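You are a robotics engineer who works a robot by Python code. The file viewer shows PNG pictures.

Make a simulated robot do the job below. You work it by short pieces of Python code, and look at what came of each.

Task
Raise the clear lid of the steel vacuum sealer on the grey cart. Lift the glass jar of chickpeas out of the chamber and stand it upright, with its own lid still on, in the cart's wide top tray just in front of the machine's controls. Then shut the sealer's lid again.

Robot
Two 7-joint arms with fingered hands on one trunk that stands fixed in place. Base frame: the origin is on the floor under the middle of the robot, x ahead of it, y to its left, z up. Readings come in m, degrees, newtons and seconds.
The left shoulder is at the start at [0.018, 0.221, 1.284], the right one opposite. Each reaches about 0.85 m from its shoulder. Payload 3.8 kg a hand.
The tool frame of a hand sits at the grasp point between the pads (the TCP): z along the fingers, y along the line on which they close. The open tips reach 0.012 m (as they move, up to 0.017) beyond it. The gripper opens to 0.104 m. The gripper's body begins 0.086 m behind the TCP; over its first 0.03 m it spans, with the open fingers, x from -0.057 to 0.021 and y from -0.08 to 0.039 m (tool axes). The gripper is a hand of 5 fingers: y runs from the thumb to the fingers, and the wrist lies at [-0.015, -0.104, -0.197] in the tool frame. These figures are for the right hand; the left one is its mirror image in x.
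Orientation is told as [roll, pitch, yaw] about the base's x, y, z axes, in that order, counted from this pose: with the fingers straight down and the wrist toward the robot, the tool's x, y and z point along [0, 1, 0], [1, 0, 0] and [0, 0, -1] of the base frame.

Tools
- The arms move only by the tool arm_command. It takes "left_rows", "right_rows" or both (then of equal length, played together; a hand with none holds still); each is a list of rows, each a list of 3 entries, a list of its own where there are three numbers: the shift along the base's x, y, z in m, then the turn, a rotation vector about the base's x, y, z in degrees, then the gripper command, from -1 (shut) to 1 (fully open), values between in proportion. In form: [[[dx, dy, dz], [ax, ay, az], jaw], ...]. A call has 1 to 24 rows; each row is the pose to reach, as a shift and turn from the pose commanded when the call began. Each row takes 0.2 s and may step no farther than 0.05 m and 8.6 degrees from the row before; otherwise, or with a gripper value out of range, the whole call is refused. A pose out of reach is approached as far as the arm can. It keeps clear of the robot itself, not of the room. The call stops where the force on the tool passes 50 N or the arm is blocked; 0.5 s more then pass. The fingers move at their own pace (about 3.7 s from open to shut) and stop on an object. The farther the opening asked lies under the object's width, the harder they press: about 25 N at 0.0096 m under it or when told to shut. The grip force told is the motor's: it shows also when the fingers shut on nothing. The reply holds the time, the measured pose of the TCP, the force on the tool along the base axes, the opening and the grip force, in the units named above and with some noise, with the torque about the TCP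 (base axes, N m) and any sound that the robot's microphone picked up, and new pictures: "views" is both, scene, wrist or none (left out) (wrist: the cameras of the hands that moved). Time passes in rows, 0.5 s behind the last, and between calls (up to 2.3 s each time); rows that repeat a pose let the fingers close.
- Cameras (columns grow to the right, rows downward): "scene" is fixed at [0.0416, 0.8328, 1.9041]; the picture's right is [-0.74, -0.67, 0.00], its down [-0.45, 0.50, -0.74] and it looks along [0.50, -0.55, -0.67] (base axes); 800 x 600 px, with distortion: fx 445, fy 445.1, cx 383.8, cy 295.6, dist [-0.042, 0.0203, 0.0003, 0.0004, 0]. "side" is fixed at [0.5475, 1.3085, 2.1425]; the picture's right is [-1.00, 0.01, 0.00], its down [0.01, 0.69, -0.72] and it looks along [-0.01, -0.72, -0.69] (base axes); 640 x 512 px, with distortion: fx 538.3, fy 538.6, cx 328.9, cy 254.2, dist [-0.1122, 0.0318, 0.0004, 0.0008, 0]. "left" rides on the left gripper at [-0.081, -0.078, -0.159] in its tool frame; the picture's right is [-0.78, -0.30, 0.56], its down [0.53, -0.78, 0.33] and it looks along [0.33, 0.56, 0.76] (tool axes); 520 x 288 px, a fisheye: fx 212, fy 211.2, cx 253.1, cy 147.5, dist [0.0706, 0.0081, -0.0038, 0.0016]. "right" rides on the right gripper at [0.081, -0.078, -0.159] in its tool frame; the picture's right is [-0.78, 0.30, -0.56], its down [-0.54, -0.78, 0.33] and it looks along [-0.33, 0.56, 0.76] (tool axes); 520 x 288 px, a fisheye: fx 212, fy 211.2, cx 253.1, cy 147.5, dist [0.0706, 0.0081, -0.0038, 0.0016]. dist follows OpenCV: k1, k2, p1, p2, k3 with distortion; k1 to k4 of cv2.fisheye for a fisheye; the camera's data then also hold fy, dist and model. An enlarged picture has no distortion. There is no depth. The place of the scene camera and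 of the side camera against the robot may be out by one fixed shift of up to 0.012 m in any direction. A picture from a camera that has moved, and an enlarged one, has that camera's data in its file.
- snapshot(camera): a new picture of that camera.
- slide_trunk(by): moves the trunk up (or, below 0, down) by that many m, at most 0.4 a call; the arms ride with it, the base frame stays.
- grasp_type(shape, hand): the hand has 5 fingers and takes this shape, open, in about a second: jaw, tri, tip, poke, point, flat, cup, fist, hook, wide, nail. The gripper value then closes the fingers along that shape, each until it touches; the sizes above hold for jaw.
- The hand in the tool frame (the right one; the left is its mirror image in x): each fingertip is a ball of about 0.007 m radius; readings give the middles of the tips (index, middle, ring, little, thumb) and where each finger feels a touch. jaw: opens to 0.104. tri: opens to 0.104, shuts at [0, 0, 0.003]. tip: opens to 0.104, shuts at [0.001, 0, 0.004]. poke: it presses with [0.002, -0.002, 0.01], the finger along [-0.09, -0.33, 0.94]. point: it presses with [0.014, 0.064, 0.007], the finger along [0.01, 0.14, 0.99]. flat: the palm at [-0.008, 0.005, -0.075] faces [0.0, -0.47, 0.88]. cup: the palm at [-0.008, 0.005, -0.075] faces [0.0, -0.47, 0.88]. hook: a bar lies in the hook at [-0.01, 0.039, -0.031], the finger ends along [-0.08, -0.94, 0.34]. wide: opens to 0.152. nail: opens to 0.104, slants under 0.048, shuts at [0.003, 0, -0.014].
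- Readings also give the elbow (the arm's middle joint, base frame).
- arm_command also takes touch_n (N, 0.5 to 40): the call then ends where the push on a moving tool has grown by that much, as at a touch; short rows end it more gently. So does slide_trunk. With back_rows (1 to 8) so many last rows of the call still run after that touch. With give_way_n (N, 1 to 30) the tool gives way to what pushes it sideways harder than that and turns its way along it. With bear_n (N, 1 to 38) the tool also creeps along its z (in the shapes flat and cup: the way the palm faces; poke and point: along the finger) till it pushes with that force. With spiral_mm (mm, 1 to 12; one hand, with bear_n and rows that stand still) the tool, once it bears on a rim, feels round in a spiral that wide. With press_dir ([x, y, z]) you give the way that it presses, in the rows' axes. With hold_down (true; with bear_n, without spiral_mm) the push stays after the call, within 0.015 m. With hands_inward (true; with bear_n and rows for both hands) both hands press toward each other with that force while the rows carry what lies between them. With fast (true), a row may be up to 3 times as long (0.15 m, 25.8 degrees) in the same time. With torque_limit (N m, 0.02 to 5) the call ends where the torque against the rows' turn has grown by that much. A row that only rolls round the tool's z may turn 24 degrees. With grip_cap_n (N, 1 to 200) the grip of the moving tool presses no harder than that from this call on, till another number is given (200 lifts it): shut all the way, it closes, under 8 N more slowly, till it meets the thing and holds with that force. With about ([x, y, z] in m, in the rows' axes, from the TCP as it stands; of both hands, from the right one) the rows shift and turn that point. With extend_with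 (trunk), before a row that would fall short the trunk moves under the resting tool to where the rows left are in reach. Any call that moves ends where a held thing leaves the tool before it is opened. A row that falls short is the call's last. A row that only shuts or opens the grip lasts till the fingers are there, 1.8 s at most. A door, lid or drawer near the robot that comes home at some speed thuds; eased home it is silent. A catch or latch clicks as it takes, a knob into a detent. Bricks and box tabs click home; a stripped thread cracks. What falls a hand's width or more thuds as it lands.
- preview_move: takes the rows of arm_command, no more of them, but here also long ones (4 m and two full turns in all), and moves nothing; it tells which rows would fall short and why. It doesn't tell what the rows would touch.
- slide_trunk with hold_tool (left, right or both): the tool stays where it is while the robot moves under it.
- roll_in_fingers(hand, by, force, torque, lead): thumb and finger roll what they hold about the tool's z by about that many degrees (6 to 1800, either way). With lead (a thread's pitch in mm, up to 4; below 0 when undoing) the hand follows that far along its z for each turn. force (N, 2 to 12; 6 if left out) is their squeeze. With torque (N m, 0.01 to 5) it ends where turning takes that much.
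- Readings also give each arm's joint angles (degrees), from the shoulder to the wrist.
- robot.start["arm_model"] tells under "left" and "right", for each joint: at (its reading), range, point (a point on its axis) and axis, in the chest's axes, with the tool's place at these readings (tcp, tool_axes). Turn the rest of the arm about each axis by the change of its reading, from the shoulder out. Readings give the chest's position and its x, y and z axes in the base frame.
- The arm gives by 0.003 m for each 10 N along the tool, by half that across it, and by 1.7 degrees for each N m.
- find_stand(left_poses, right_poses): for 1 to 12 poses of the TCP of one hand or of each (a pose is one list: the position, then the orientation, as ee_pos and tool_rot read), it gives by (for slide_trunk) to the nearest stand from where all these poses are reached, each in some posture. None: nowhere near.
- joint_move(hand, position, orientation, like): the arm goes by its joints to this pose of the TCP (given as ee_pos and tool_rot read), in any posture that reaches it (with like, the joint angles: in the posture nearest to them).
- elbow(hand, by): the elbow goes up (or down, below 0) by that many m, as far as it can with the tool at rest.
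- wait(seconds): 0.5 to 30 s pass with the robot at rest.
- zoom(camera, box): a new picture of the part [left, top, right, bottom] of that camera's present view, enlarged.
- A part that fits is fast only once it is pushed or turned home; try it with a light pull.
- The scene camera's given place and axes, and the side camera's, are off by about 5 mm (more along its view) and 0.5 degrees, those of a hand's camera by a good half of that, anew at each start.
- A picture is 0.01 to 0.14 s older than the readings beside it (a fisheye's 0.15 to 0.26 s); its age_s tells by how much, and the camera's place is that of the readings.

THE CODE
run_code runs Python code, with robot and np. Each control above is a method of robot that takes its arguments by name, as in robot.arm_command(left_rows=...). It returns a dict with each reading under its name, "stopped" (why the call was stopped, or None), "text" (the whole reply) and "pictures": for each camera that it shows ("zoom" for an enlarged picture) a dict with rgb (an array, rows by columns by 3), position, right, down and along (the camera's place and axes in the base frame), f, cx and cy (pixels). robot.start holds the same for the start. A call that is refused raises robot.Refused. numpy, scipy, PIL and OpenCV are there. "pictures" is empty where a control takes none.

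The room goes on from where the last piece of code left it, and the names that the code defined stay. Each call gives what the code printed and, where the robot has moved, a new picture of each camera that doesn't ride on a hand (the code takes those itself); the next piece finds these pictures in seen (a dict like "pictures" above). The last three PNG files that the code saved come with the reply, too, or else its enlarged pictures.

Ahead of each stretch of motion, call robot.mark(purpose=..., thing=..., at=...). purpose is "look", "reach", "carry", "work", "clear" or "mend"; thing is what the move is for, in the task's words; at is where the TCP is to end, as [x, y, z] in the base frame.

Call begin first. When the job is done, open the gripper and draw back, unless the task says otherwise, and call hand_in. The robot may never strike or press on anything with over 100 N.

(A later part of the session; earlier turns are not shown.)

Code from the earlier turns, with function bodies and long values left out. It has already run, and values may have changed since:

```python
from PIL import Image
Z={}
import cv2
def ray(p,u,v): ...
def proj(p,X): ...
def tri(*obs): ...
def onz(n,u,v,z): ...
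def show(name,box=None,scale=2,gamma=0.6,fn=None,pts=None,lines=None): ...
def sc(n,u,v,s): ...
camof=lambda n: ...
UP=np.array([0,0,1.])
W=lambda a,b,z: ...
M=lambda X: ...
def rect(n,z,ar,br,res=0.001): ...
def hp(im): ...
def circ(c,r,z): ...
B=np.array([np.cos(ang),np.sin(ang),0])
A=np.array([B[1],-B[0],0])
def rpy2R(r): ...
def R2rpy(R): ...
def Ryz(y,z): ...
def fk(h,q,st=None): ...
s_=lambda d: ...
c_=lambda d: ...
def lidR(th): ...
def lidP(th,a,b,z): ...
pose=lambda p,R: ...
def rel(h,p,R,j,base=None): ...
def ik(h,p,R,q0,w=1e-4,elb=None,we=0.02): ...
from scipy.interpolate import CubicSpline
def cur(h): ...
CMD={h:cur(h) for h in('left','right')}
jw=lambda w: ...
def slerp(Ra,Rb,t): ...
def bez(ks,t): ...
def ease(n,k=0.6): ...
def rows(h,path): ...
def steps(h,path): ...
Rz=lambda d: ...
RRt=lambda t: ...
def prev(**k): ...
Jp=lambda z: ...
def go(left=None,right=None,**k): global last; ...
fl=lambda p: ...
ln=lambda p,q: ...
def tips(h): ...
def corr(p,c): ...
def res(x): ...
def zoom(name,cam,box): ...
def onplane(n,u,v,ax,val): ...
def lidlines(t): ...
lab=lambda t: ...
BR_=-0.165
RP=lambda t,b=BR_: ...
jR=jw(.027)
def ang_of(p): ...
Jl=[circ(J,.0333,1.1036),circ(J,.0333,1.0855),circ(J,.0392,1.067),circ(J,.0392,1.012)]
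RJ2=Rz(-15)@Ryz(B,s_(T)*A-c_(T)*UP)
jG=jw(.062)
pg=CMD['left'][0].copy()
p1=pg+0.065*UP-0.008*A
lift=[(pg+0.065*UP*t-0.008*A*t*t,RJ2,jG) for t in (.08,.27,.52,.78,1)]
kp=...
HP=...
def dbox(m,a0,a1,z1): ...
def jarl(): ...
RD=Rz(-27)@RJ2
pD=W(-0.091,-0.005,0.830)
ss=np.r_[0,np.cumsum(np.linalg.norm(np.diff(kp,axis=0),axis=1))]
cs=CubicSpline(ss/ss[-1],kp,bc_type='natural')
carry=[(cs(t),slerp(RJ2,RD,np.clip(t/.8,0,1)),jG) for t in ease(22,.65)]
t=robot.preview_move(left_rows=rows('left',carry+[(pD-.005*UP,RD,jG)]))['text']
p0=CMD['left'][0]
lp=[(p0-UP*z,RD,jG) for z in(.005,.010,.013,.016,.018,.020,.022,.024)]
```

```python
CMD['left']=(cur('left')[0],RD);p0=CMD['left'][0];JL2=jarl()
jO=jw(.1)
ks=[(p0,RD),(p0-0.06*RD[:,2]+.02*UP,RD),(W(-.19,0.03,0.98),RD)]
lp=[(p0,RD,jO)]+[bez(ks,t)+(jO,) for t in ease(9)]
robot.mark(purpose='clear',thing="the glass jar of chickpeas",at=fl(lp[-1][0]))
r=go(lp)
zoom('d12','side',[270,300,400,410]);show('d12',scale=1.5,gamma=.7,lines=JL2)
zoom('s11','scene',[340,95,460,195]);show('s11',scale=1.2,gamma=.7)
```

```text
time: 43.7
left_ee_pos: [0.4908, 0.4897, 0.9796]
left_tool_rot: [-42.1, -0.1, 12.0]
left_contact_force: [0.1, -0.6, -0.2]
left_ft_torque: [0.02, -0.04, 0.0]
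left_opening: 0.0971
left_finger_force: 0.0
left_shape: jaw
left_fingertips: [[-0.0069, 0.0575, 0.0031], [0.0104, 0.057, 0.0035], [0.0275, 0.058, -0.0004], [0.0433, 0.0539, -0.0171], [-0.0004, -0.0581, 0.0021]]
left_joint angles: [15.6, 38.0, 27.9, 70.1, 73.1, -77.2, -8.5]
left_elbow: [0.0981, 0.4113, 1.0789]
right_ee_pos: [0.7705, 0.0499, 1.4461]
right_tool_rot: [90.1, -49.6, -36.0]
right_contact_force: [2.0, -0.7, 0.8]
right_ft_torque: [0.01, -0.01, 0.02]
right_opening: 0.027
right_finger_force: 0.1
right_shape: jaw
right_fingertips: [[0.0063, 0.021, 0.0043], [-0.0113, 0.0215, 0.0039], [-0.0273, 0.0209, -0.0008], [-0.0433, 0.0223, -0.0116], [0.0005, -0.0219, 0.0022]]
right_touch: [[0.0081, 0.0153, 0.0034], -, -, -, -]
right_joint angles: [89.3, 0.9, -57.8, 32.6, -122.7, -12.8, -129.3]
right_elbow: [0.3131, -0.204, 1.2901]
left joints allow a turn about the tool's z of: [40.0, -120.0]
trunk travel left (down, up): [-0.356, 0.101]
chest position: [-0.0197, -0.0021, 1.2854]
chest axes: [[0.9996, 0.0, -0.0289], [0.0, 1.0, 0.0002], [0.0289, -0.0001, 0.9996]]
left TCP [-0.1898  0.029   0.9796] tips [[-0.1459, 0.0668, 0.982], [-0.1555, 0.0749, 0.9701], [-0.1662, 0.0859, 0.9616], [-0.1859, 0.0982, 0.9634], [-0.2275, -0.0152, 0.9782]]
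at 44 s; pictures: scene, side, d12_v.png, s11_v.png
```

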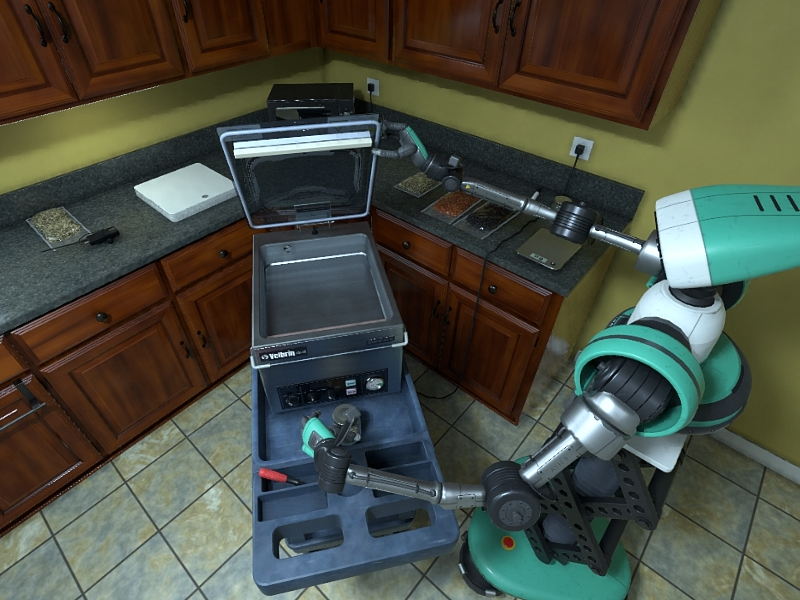

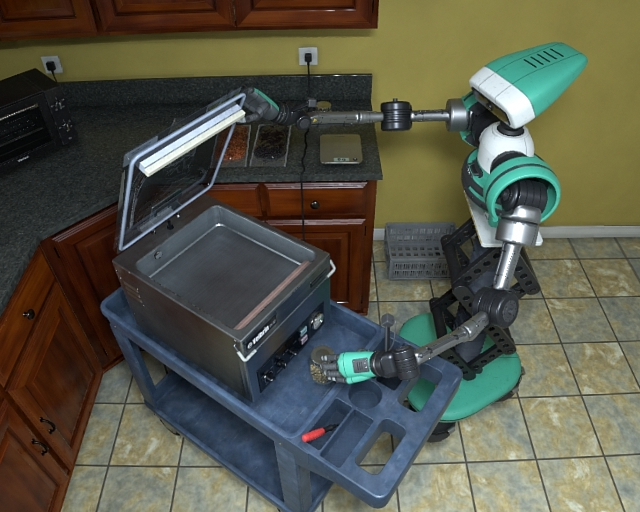

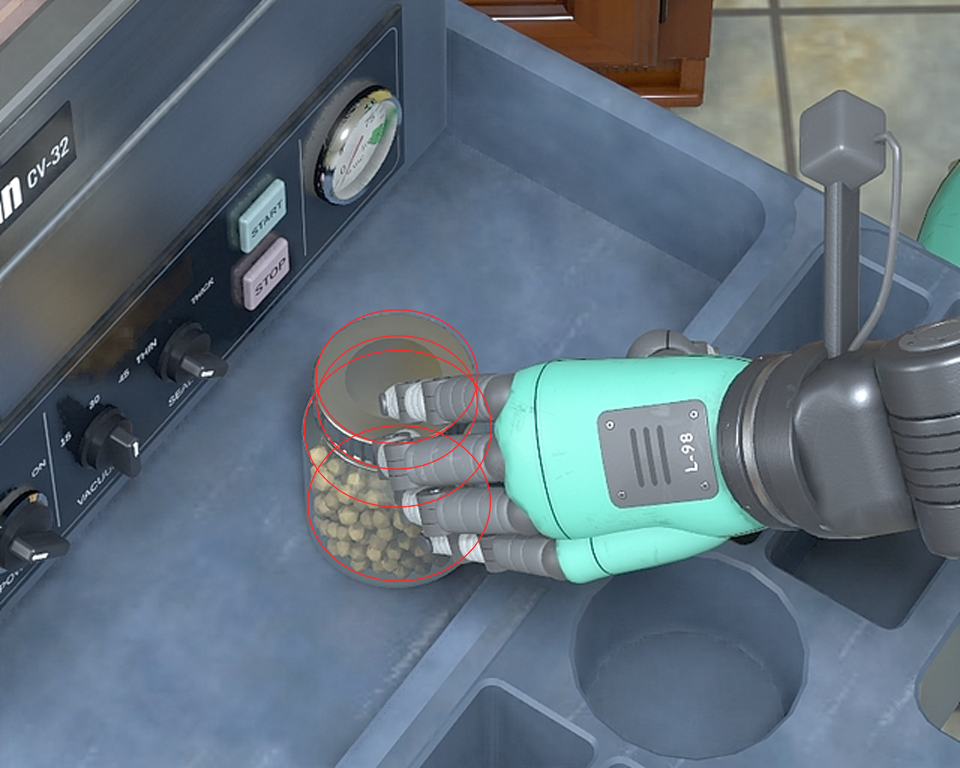

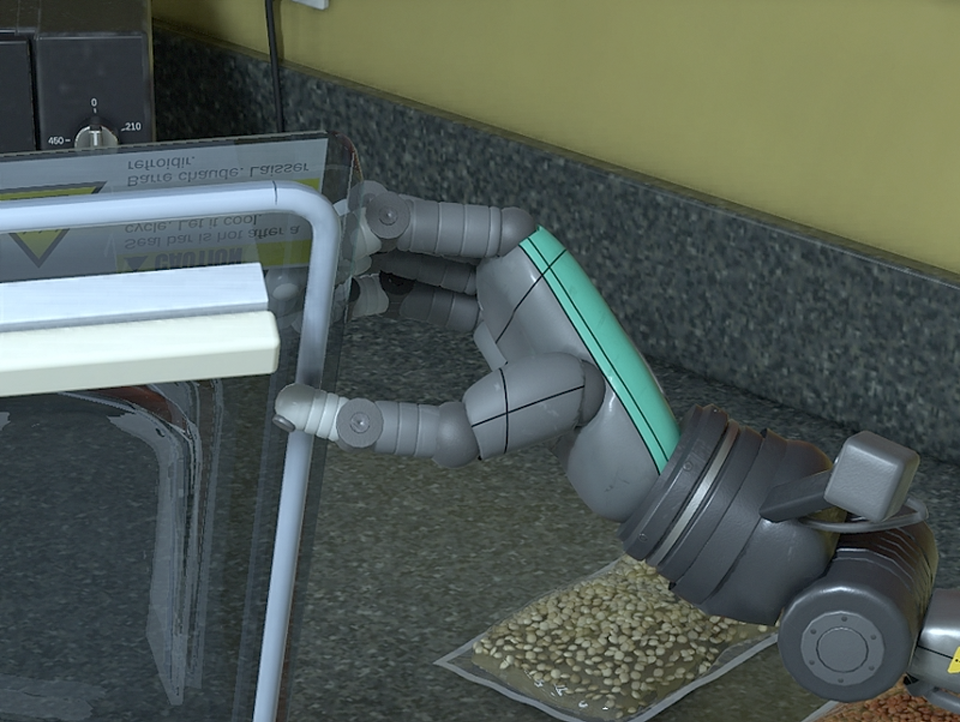

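```python
rp=[(RP(t,BR_+0.002*np.clip((t-10)/20,0,1)),RRt(t),jR) for t in 62-57*ease(24,.55)]
t=robot.preview_move(right_rows=rows('right',rp))['text'];assert t.startswith('every'),t
robot.mark(purpose='work',thing="the sealer's clear lid",at=fl(rp[-1][0]))
r=go(right=rp)
zoom('r7','right',[120,130,290,280]);show('r7',scale=2,gamma=.7,lines=lidlines(4.3)+[ln((0,-.177,1.082),(.4,-.177,1.082))],pts=tips('right'))
zoom('s10','scene',[350,255,450,345]);show('s10',scale=1.2,gamma=.7,pts=lab(4.3))
```

```text
time: 49.0
left_ee_pos: [0.491, 0.49, 0.9794]
left_tool_rot: [-42.1, -0.1, 12.0]
left_contact_force: [0.4, -0.1, 0.6]
left_ft_torque: [-0.03, 0.02, 0.03]
left_opening: 0.0971
left_finger_force: 0.1
left_shape: jaw
left_fingertips: [[-0.0069, 0.0575, 0.0031], [0.0104, 0.057, 0.0035], [0.0275, 0.058, -0.0004], [0.0433, 0.0539, -0.0171], [-0.0004, -0.0581, 0.0021]]
left_joint angles: [15.6, 38.0, 27.9, 70.1, 73.1, -77.1, -8.5]
left_elbow: [0.0969, 0.4144, 1.076]
right_ee_pos: [0.6082, 0.165, 1.1258]
right_tool_rot: [88.0, -86.8, -34.0]
right_contact_force: [-0.3, -0.2, -3.8]
right_ft_torque: [0.01, -0.01, 0.0]
right_opening: 0.0298
right_finger_force: 0.1
right_shape: jaw
right_fingertips: [[0.0063, 0.021, 0.0043], [-0.0113, 0.0215, 0.0039], [-0.0273, 0.0209, -0.0008], [-0.0433, 0.0223, -0.0116], [0.0001, -0.0258, 0.003]]
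right_touch: [-, -, -, -, [-0.0009, -0.0202, 0.0031]]
right_joint angles: [51.2, 0.8, -63.7, 48.0, -146.1, -48.6, -163.1]
right_elbow: [0.2526, -0.1973, 1.1071]
right joints allow a turn about the tool's z of: [50.0, -40.0]
trunk travel left (down, up): [-0.356, 0.101]
chest position: [-0.0211, -0.0008, 1.2853]
chest axes: [[0.9996, -0.0001, -0.0289], [0.0, 1.0, -0.0002], [0.0289, 0.0002, 0.9996]]
right TCP [ 0.0955 -0.1655  1.1258] tips [[0.0904, -0.1611, 1.1471], [0.108, -0.1615, 1.1466], [0.1239, -0.1663, 1.1451], [0.14, -0.1771, 1.1457], [0.094, -0.1625, 1.1]]
at 49 s; pictures: scene, side, r7_v.png, s10_v.png
```

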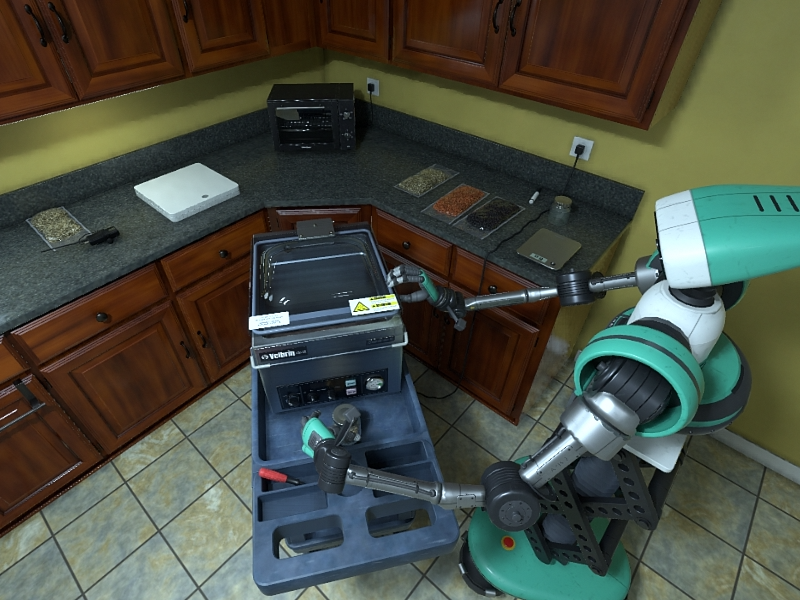

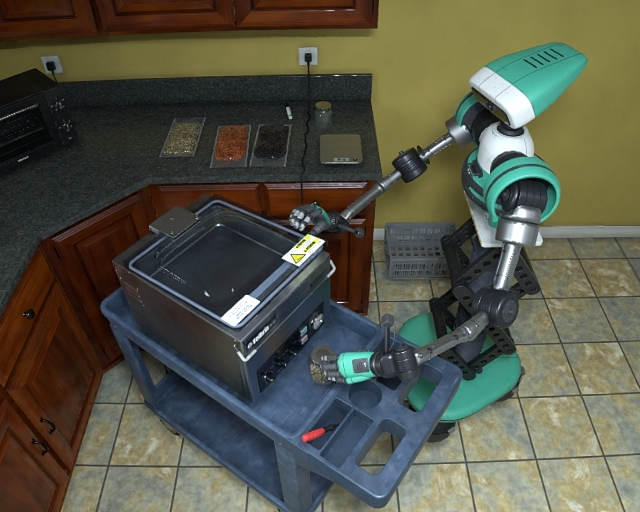

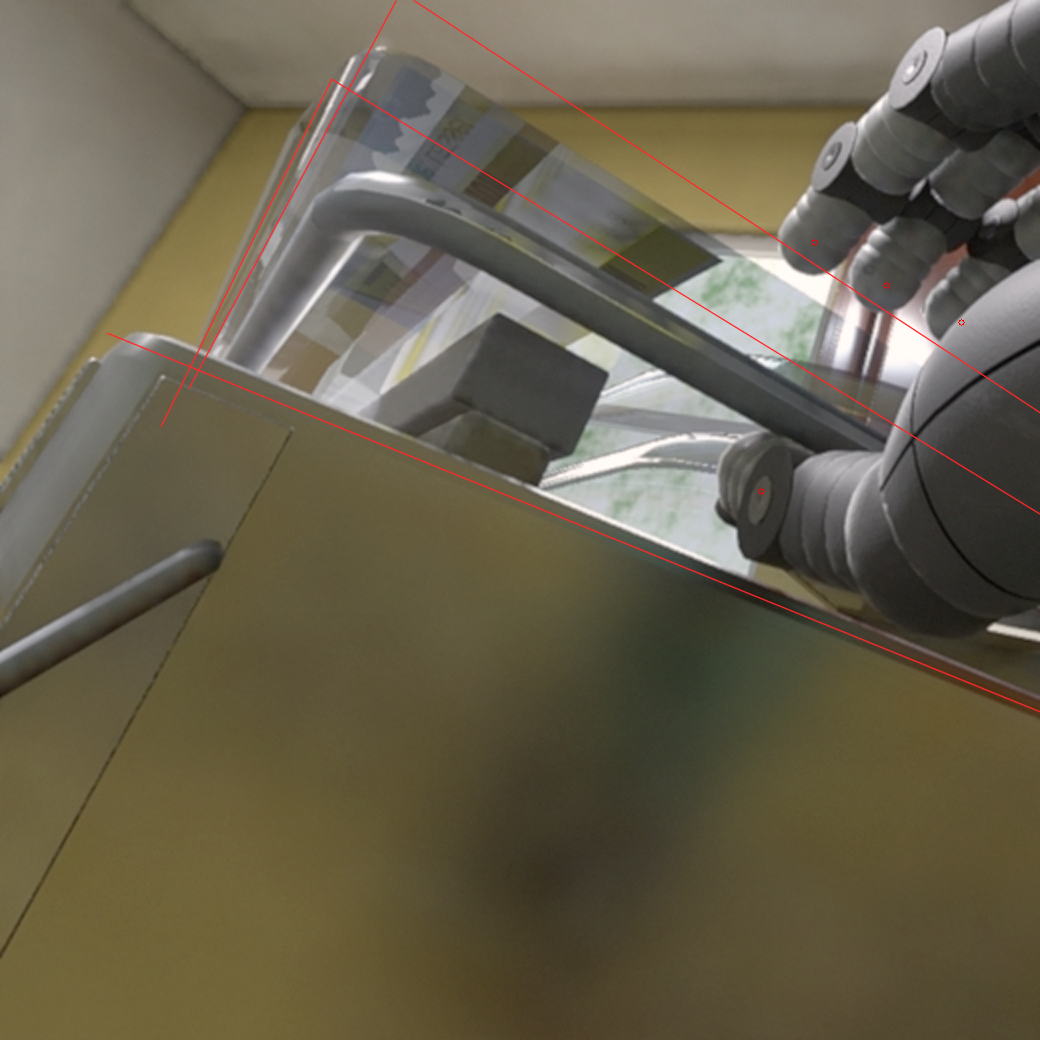

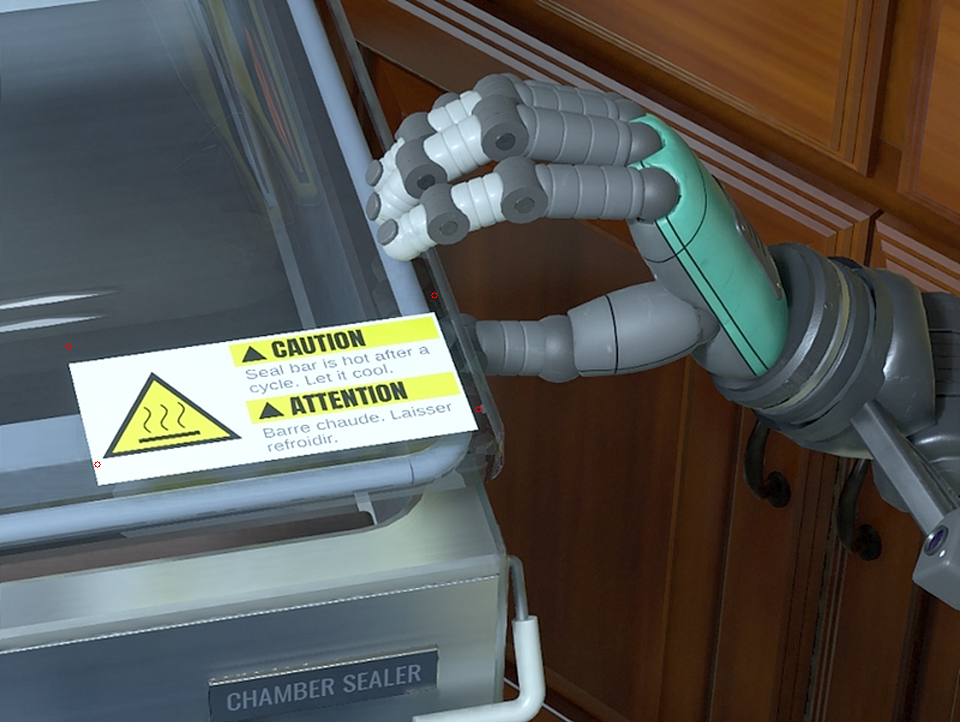

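```python
p0,Rr=CMD['right']
rp=[(p0+B*(b+.1625)+UP*(z-1.100),Rr,jR) for b,z in((-.166,1.097),(-.171,1.0935),(-.175,1.0915),(-.178,1.090),(-.180,1.0885),(-.182,1.0865),(-.184,1.085),(-.187,1.084),(-.191,1.084))]
t=robot.preview_move(right_rows=rows('right',rp))['text'];assert t.startswith('every'),t
robot.mark(purpose='work',thing="the sealer's clear lid",at=fl(rp[-1][0]))
r=go(right=rp)
zoom('s14','scene',[240,320,280,360]);zoom('s15','scene',[375,295,415,335])
Image.fromarray(np.vstack([np.hstack([Z['s6']['rgb'],Z['s14']['rgb']]),np.hstack([Z['s5']['rgb'],Z['s15']['rgb']])])).resize((1200,903)).save('cmp.png')
for a,b in(('s6','s14'),('s5','s15')): print(cv2.phaseCorrelate(Z[a]['rgb'].mean(2)[:300,:500].copy(),Z[b]['rgb'].mean(2)[:300,:500].copy()))
```

```text
time: 51.3
left_ee_pos: [0.4905, 0.4898, 0.9797]
left_tool_rot: [-42.1, -0.1, 12.0]
left_contact_force: [0.2, 1.5, -0.4]
left_ft_torque: [0.02, -0.03, 0.0]
left_opening: 0.0971
left_finger_force: 0.1
left_shape: jaw
left_fingertips: [[-0.0069, 0.0575, 0.0031], [0.0104, 0.057, 0.0035], [0.0275, 0.058, -0.0004], [0.0433, 0.0539, -0.0171], [-0.0004, -0.0581, 0.0021]]
left_joint angles: [15.6, 38.0, 27.9, 70.0, 73.1, -77.1, -8.5]
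left_elbow: [0.0984, 0.4138, 1.076]
right_ee_pos: [0.5907, 0.1407, 1.1128]
right_tool_rot: [89.6, -86.8, -35.4]
right_contact_force: [0.5, -1.2, 0.0]
right_ft_torque: [0.05, 0.01, 0.06]
right_opening: 0.0277
right_finger_force: 0.0
right_shape: jaw
right_fingertips: [[0.0063, 0.021, 0.0043], [-0.0113, 0.0215, 0.0039], [-0.0273, 0.0209, -0.0008], [-0.0433, 0.0223, -0.0116], [-0.0002, -0.0211, 0.0028]]
right_joint angles: [47.2, 6.4, -63.4, 56.1, -145.8, -48.0, -164.8]
right_elbow: [0.2359, -0.228, 1.0873]
right joints allow a turn about the tool's z of: [50.0, -30.0]
trunk travel left (down, up): [-0.356, 0.101]
chest position: [-0.0216, -0.0012, 1.2854]
chest axes: [[0.9996, 0.0, -0.0284], [0.0, 1.0, 0.0001], [0.0284, -0.0001, 0.9996]]
heard: thud
right TCP [ 0.0956 -0.1954  1.1128] tips [[0.0904, -0.1911, 1.1341], [0.108, -0.1915, 1.1336], [0.124, -0.1962, 1.1321], [0.14, -0.2069, 1.1327], [0.0946, -0.1926, 1.0917]]
((-0.0347518476665698, -0.031534024865209176), 0.9834308270163206)
((-0.03447165731014934, -0.016986953550940598), 0.9234535713321621)
at 51 s; pictures: scene, side, cmp.png
```

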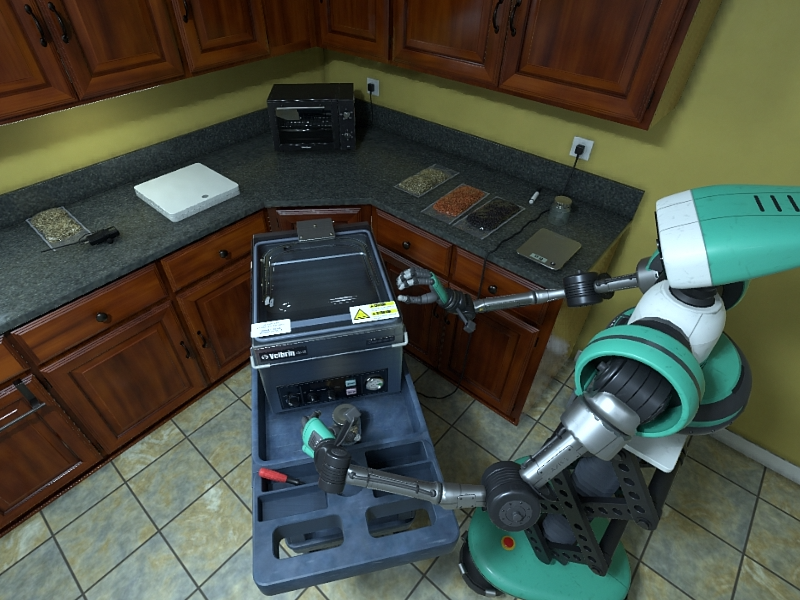

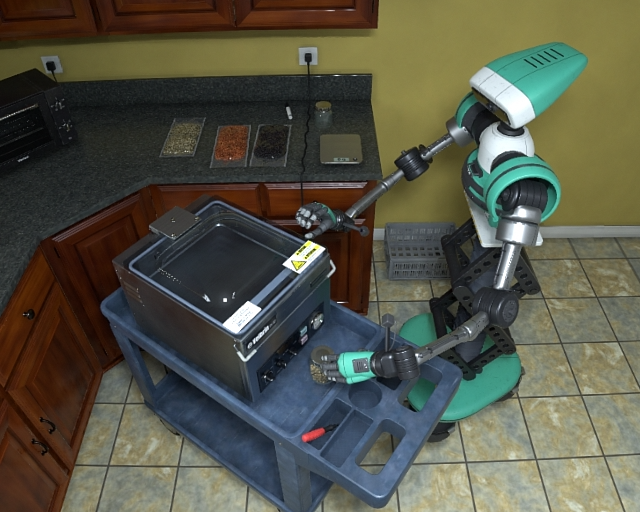

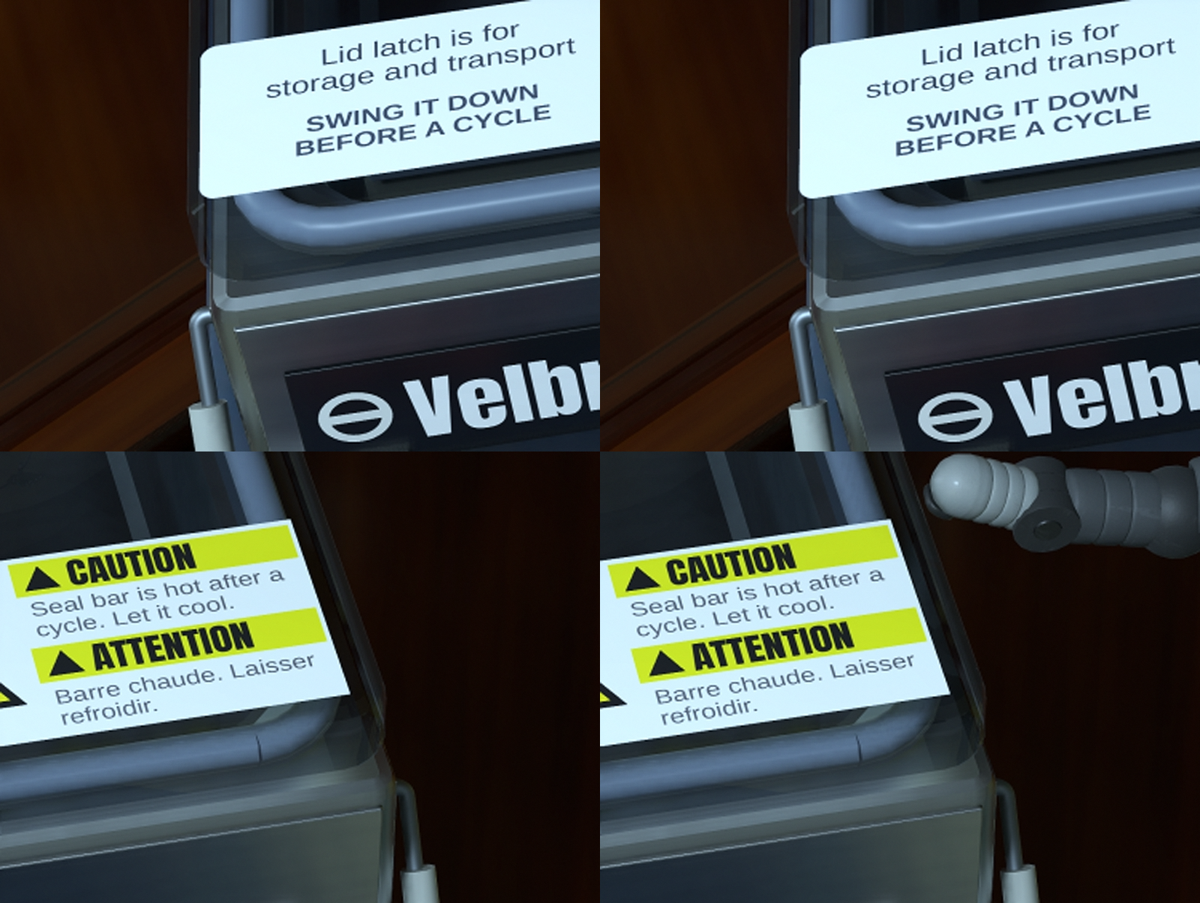

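```python
p0,Rr=CMD['right']
rp=[(p0-0.10*B*t+0.05*UP*t*t,Rr,jR+(1-jR)*min(1,1.2*t)) for t in ease(8)]
t=robot.preview_move(right_rows=rows('right',rp))['text'];assert t.startswith('every'),t
robot.mark(purpose='clear',thing="the sealer's clear lid",at=fl(rp[-1][0]))
r=go(right=rp)
zoom('s16','scene',[240,365,450,500]);Image.fromarray(np.hstack([Z['s8']['rgb'],Z['s16']['rgb']])).save('cmp.png')
u,v=proj(robot.snapshot(camera='left')['pictures']['left'],W(-.093,0,.83))[0]
zoom('l10','left',[int(u-60),int(max(0,v-60)),int(u+60),int(min(287,v+60))]);show('l10',scale=1.6,gamma=.7)
```

```text
time: 53.3
left_ee_pos: [0.4906, 0.4897, 0.9797]
left_tool_rot: [-42.1, -0.1, 12.0]
left_contact_force: [0.4, 0.5, 0.5]
left_ft_torque: [0.0, 0.01, 0.01]
left_opening: 0.0971
left_finger_force: 0.2
left_shape: jaw
left_fingertips: [[-0.0069, 0.0575, 0.0031], [0.0104, 0.057, 0.0035], [0.0275, 0.058, -0.0004], [0.0433, 0.0539, -0.0171], [-0.0004, -0.0581, 0.0021]]
left_joint angles: [15.6, 38.0, 27.9, 70.0, 73.1, -77.1, -8.5]
left_elbow: [0.1001, 0.4112, 1.0744]
right_ee_pos: [0.5311, 0.06, 1.1624]
right_tool_rot: [89.0, -86.7, -34.8]
right_contact_force: [0.0, -0.2, -1.1]
right_ft_torque: [0.01, 0.01, -0.01]
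right_opening: 0.0963
right_finger_force: 0.1
right_shape: jaw
right_fingertips: [[0.0054, 0.0589, 0.0023], [-0.0112, 0.0592, 0.004], [-0.0269, 0.0592, -0.0003], [-0.042, 0.0545, -0.0171], [0.0001, -0.0598, 0.0013]]
right_joint angles: [37.2, 27.8, -56.5, 90.7, -141.0, -36.2, -169.6]
right_elbow: [0.1889, -0.3343, 1.0747]
right joints allow a turn about the tool's z of: [50.0, -30.0]
trunk travel left (down, up): [-0.356, 0.101]
chest position: [-0.0216, -0.001, 1.2853]
chest axes: [[0.9996, 0.0, -0.0284], [0.0, 1.0, 0.0], [0.0284, 0.0, 0.9996]]
right TCP [ 0.0945 -0.2957  1.1624] tips [[0.0925, -0.2934, 1.2215], [0.1091, -0.2916, 1.2209], [0.1248, -0.2959, 1.22], [0.1396, -0.3127, 1.2144], [0.091, -0.2945, 1.1027]]
at 55 s; pictures: scene, side, cmp.png, l10_v.png
```

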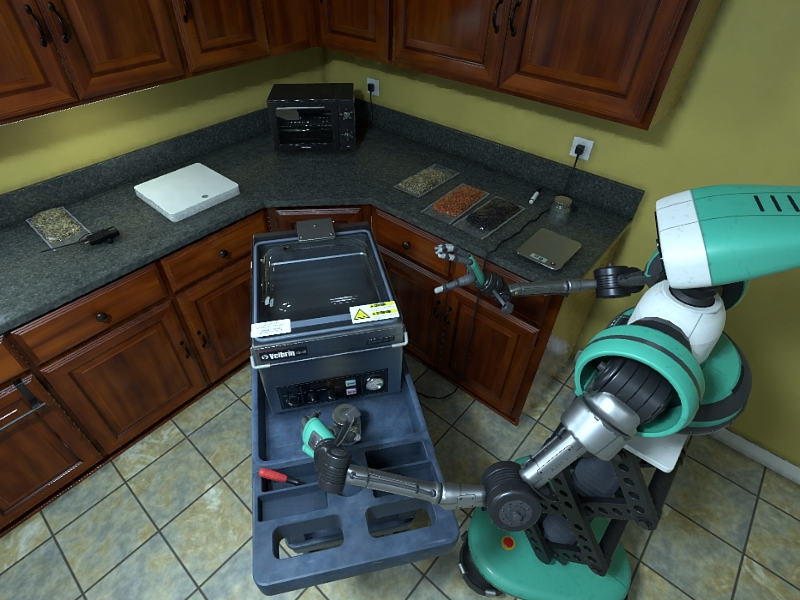

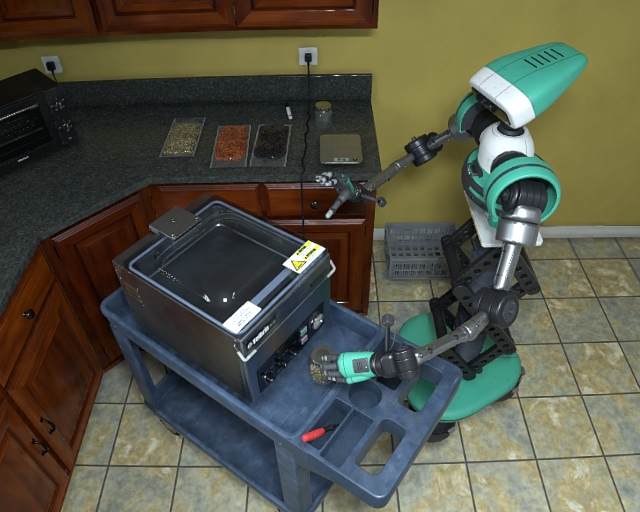

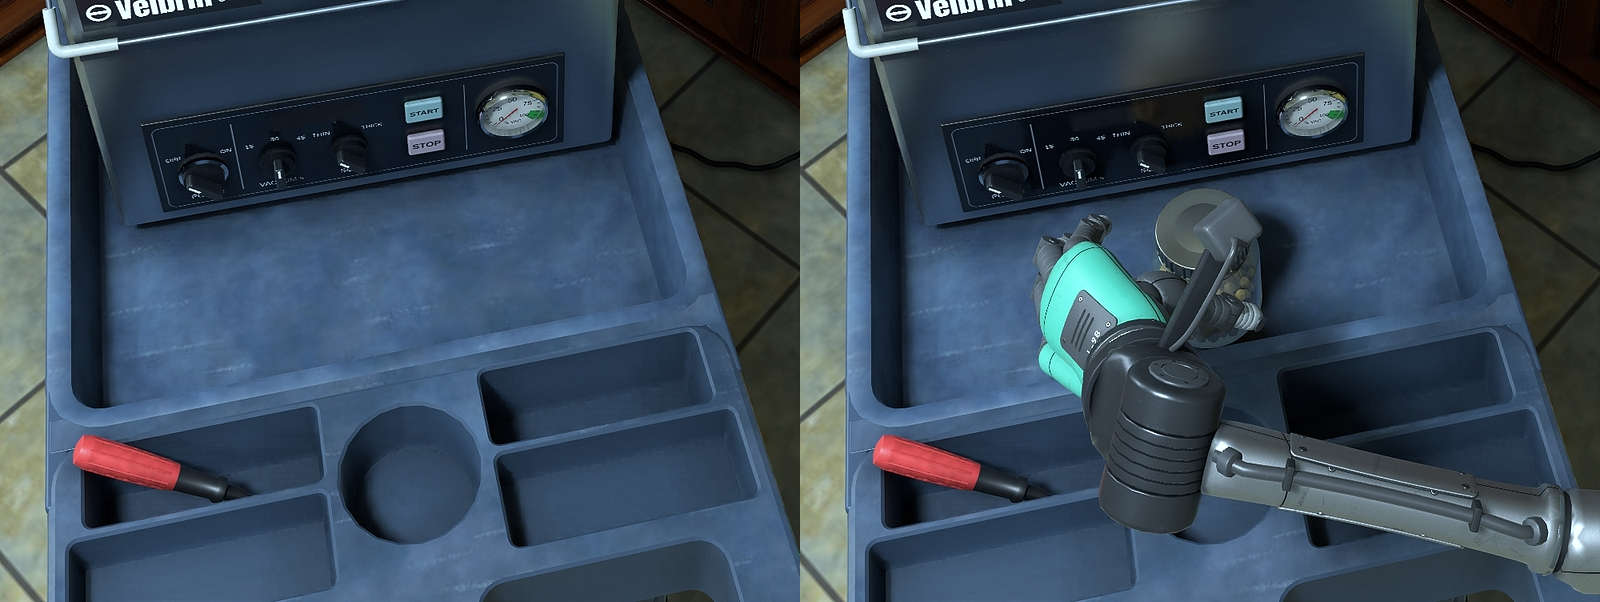

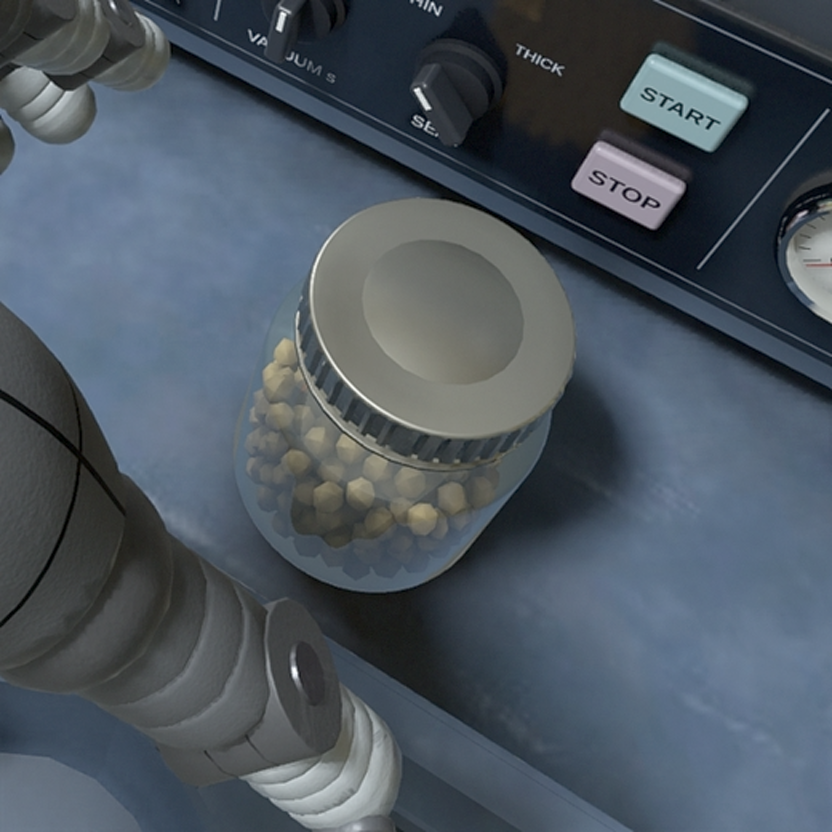

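Request:
hand_in()

```text
Handed in.
```

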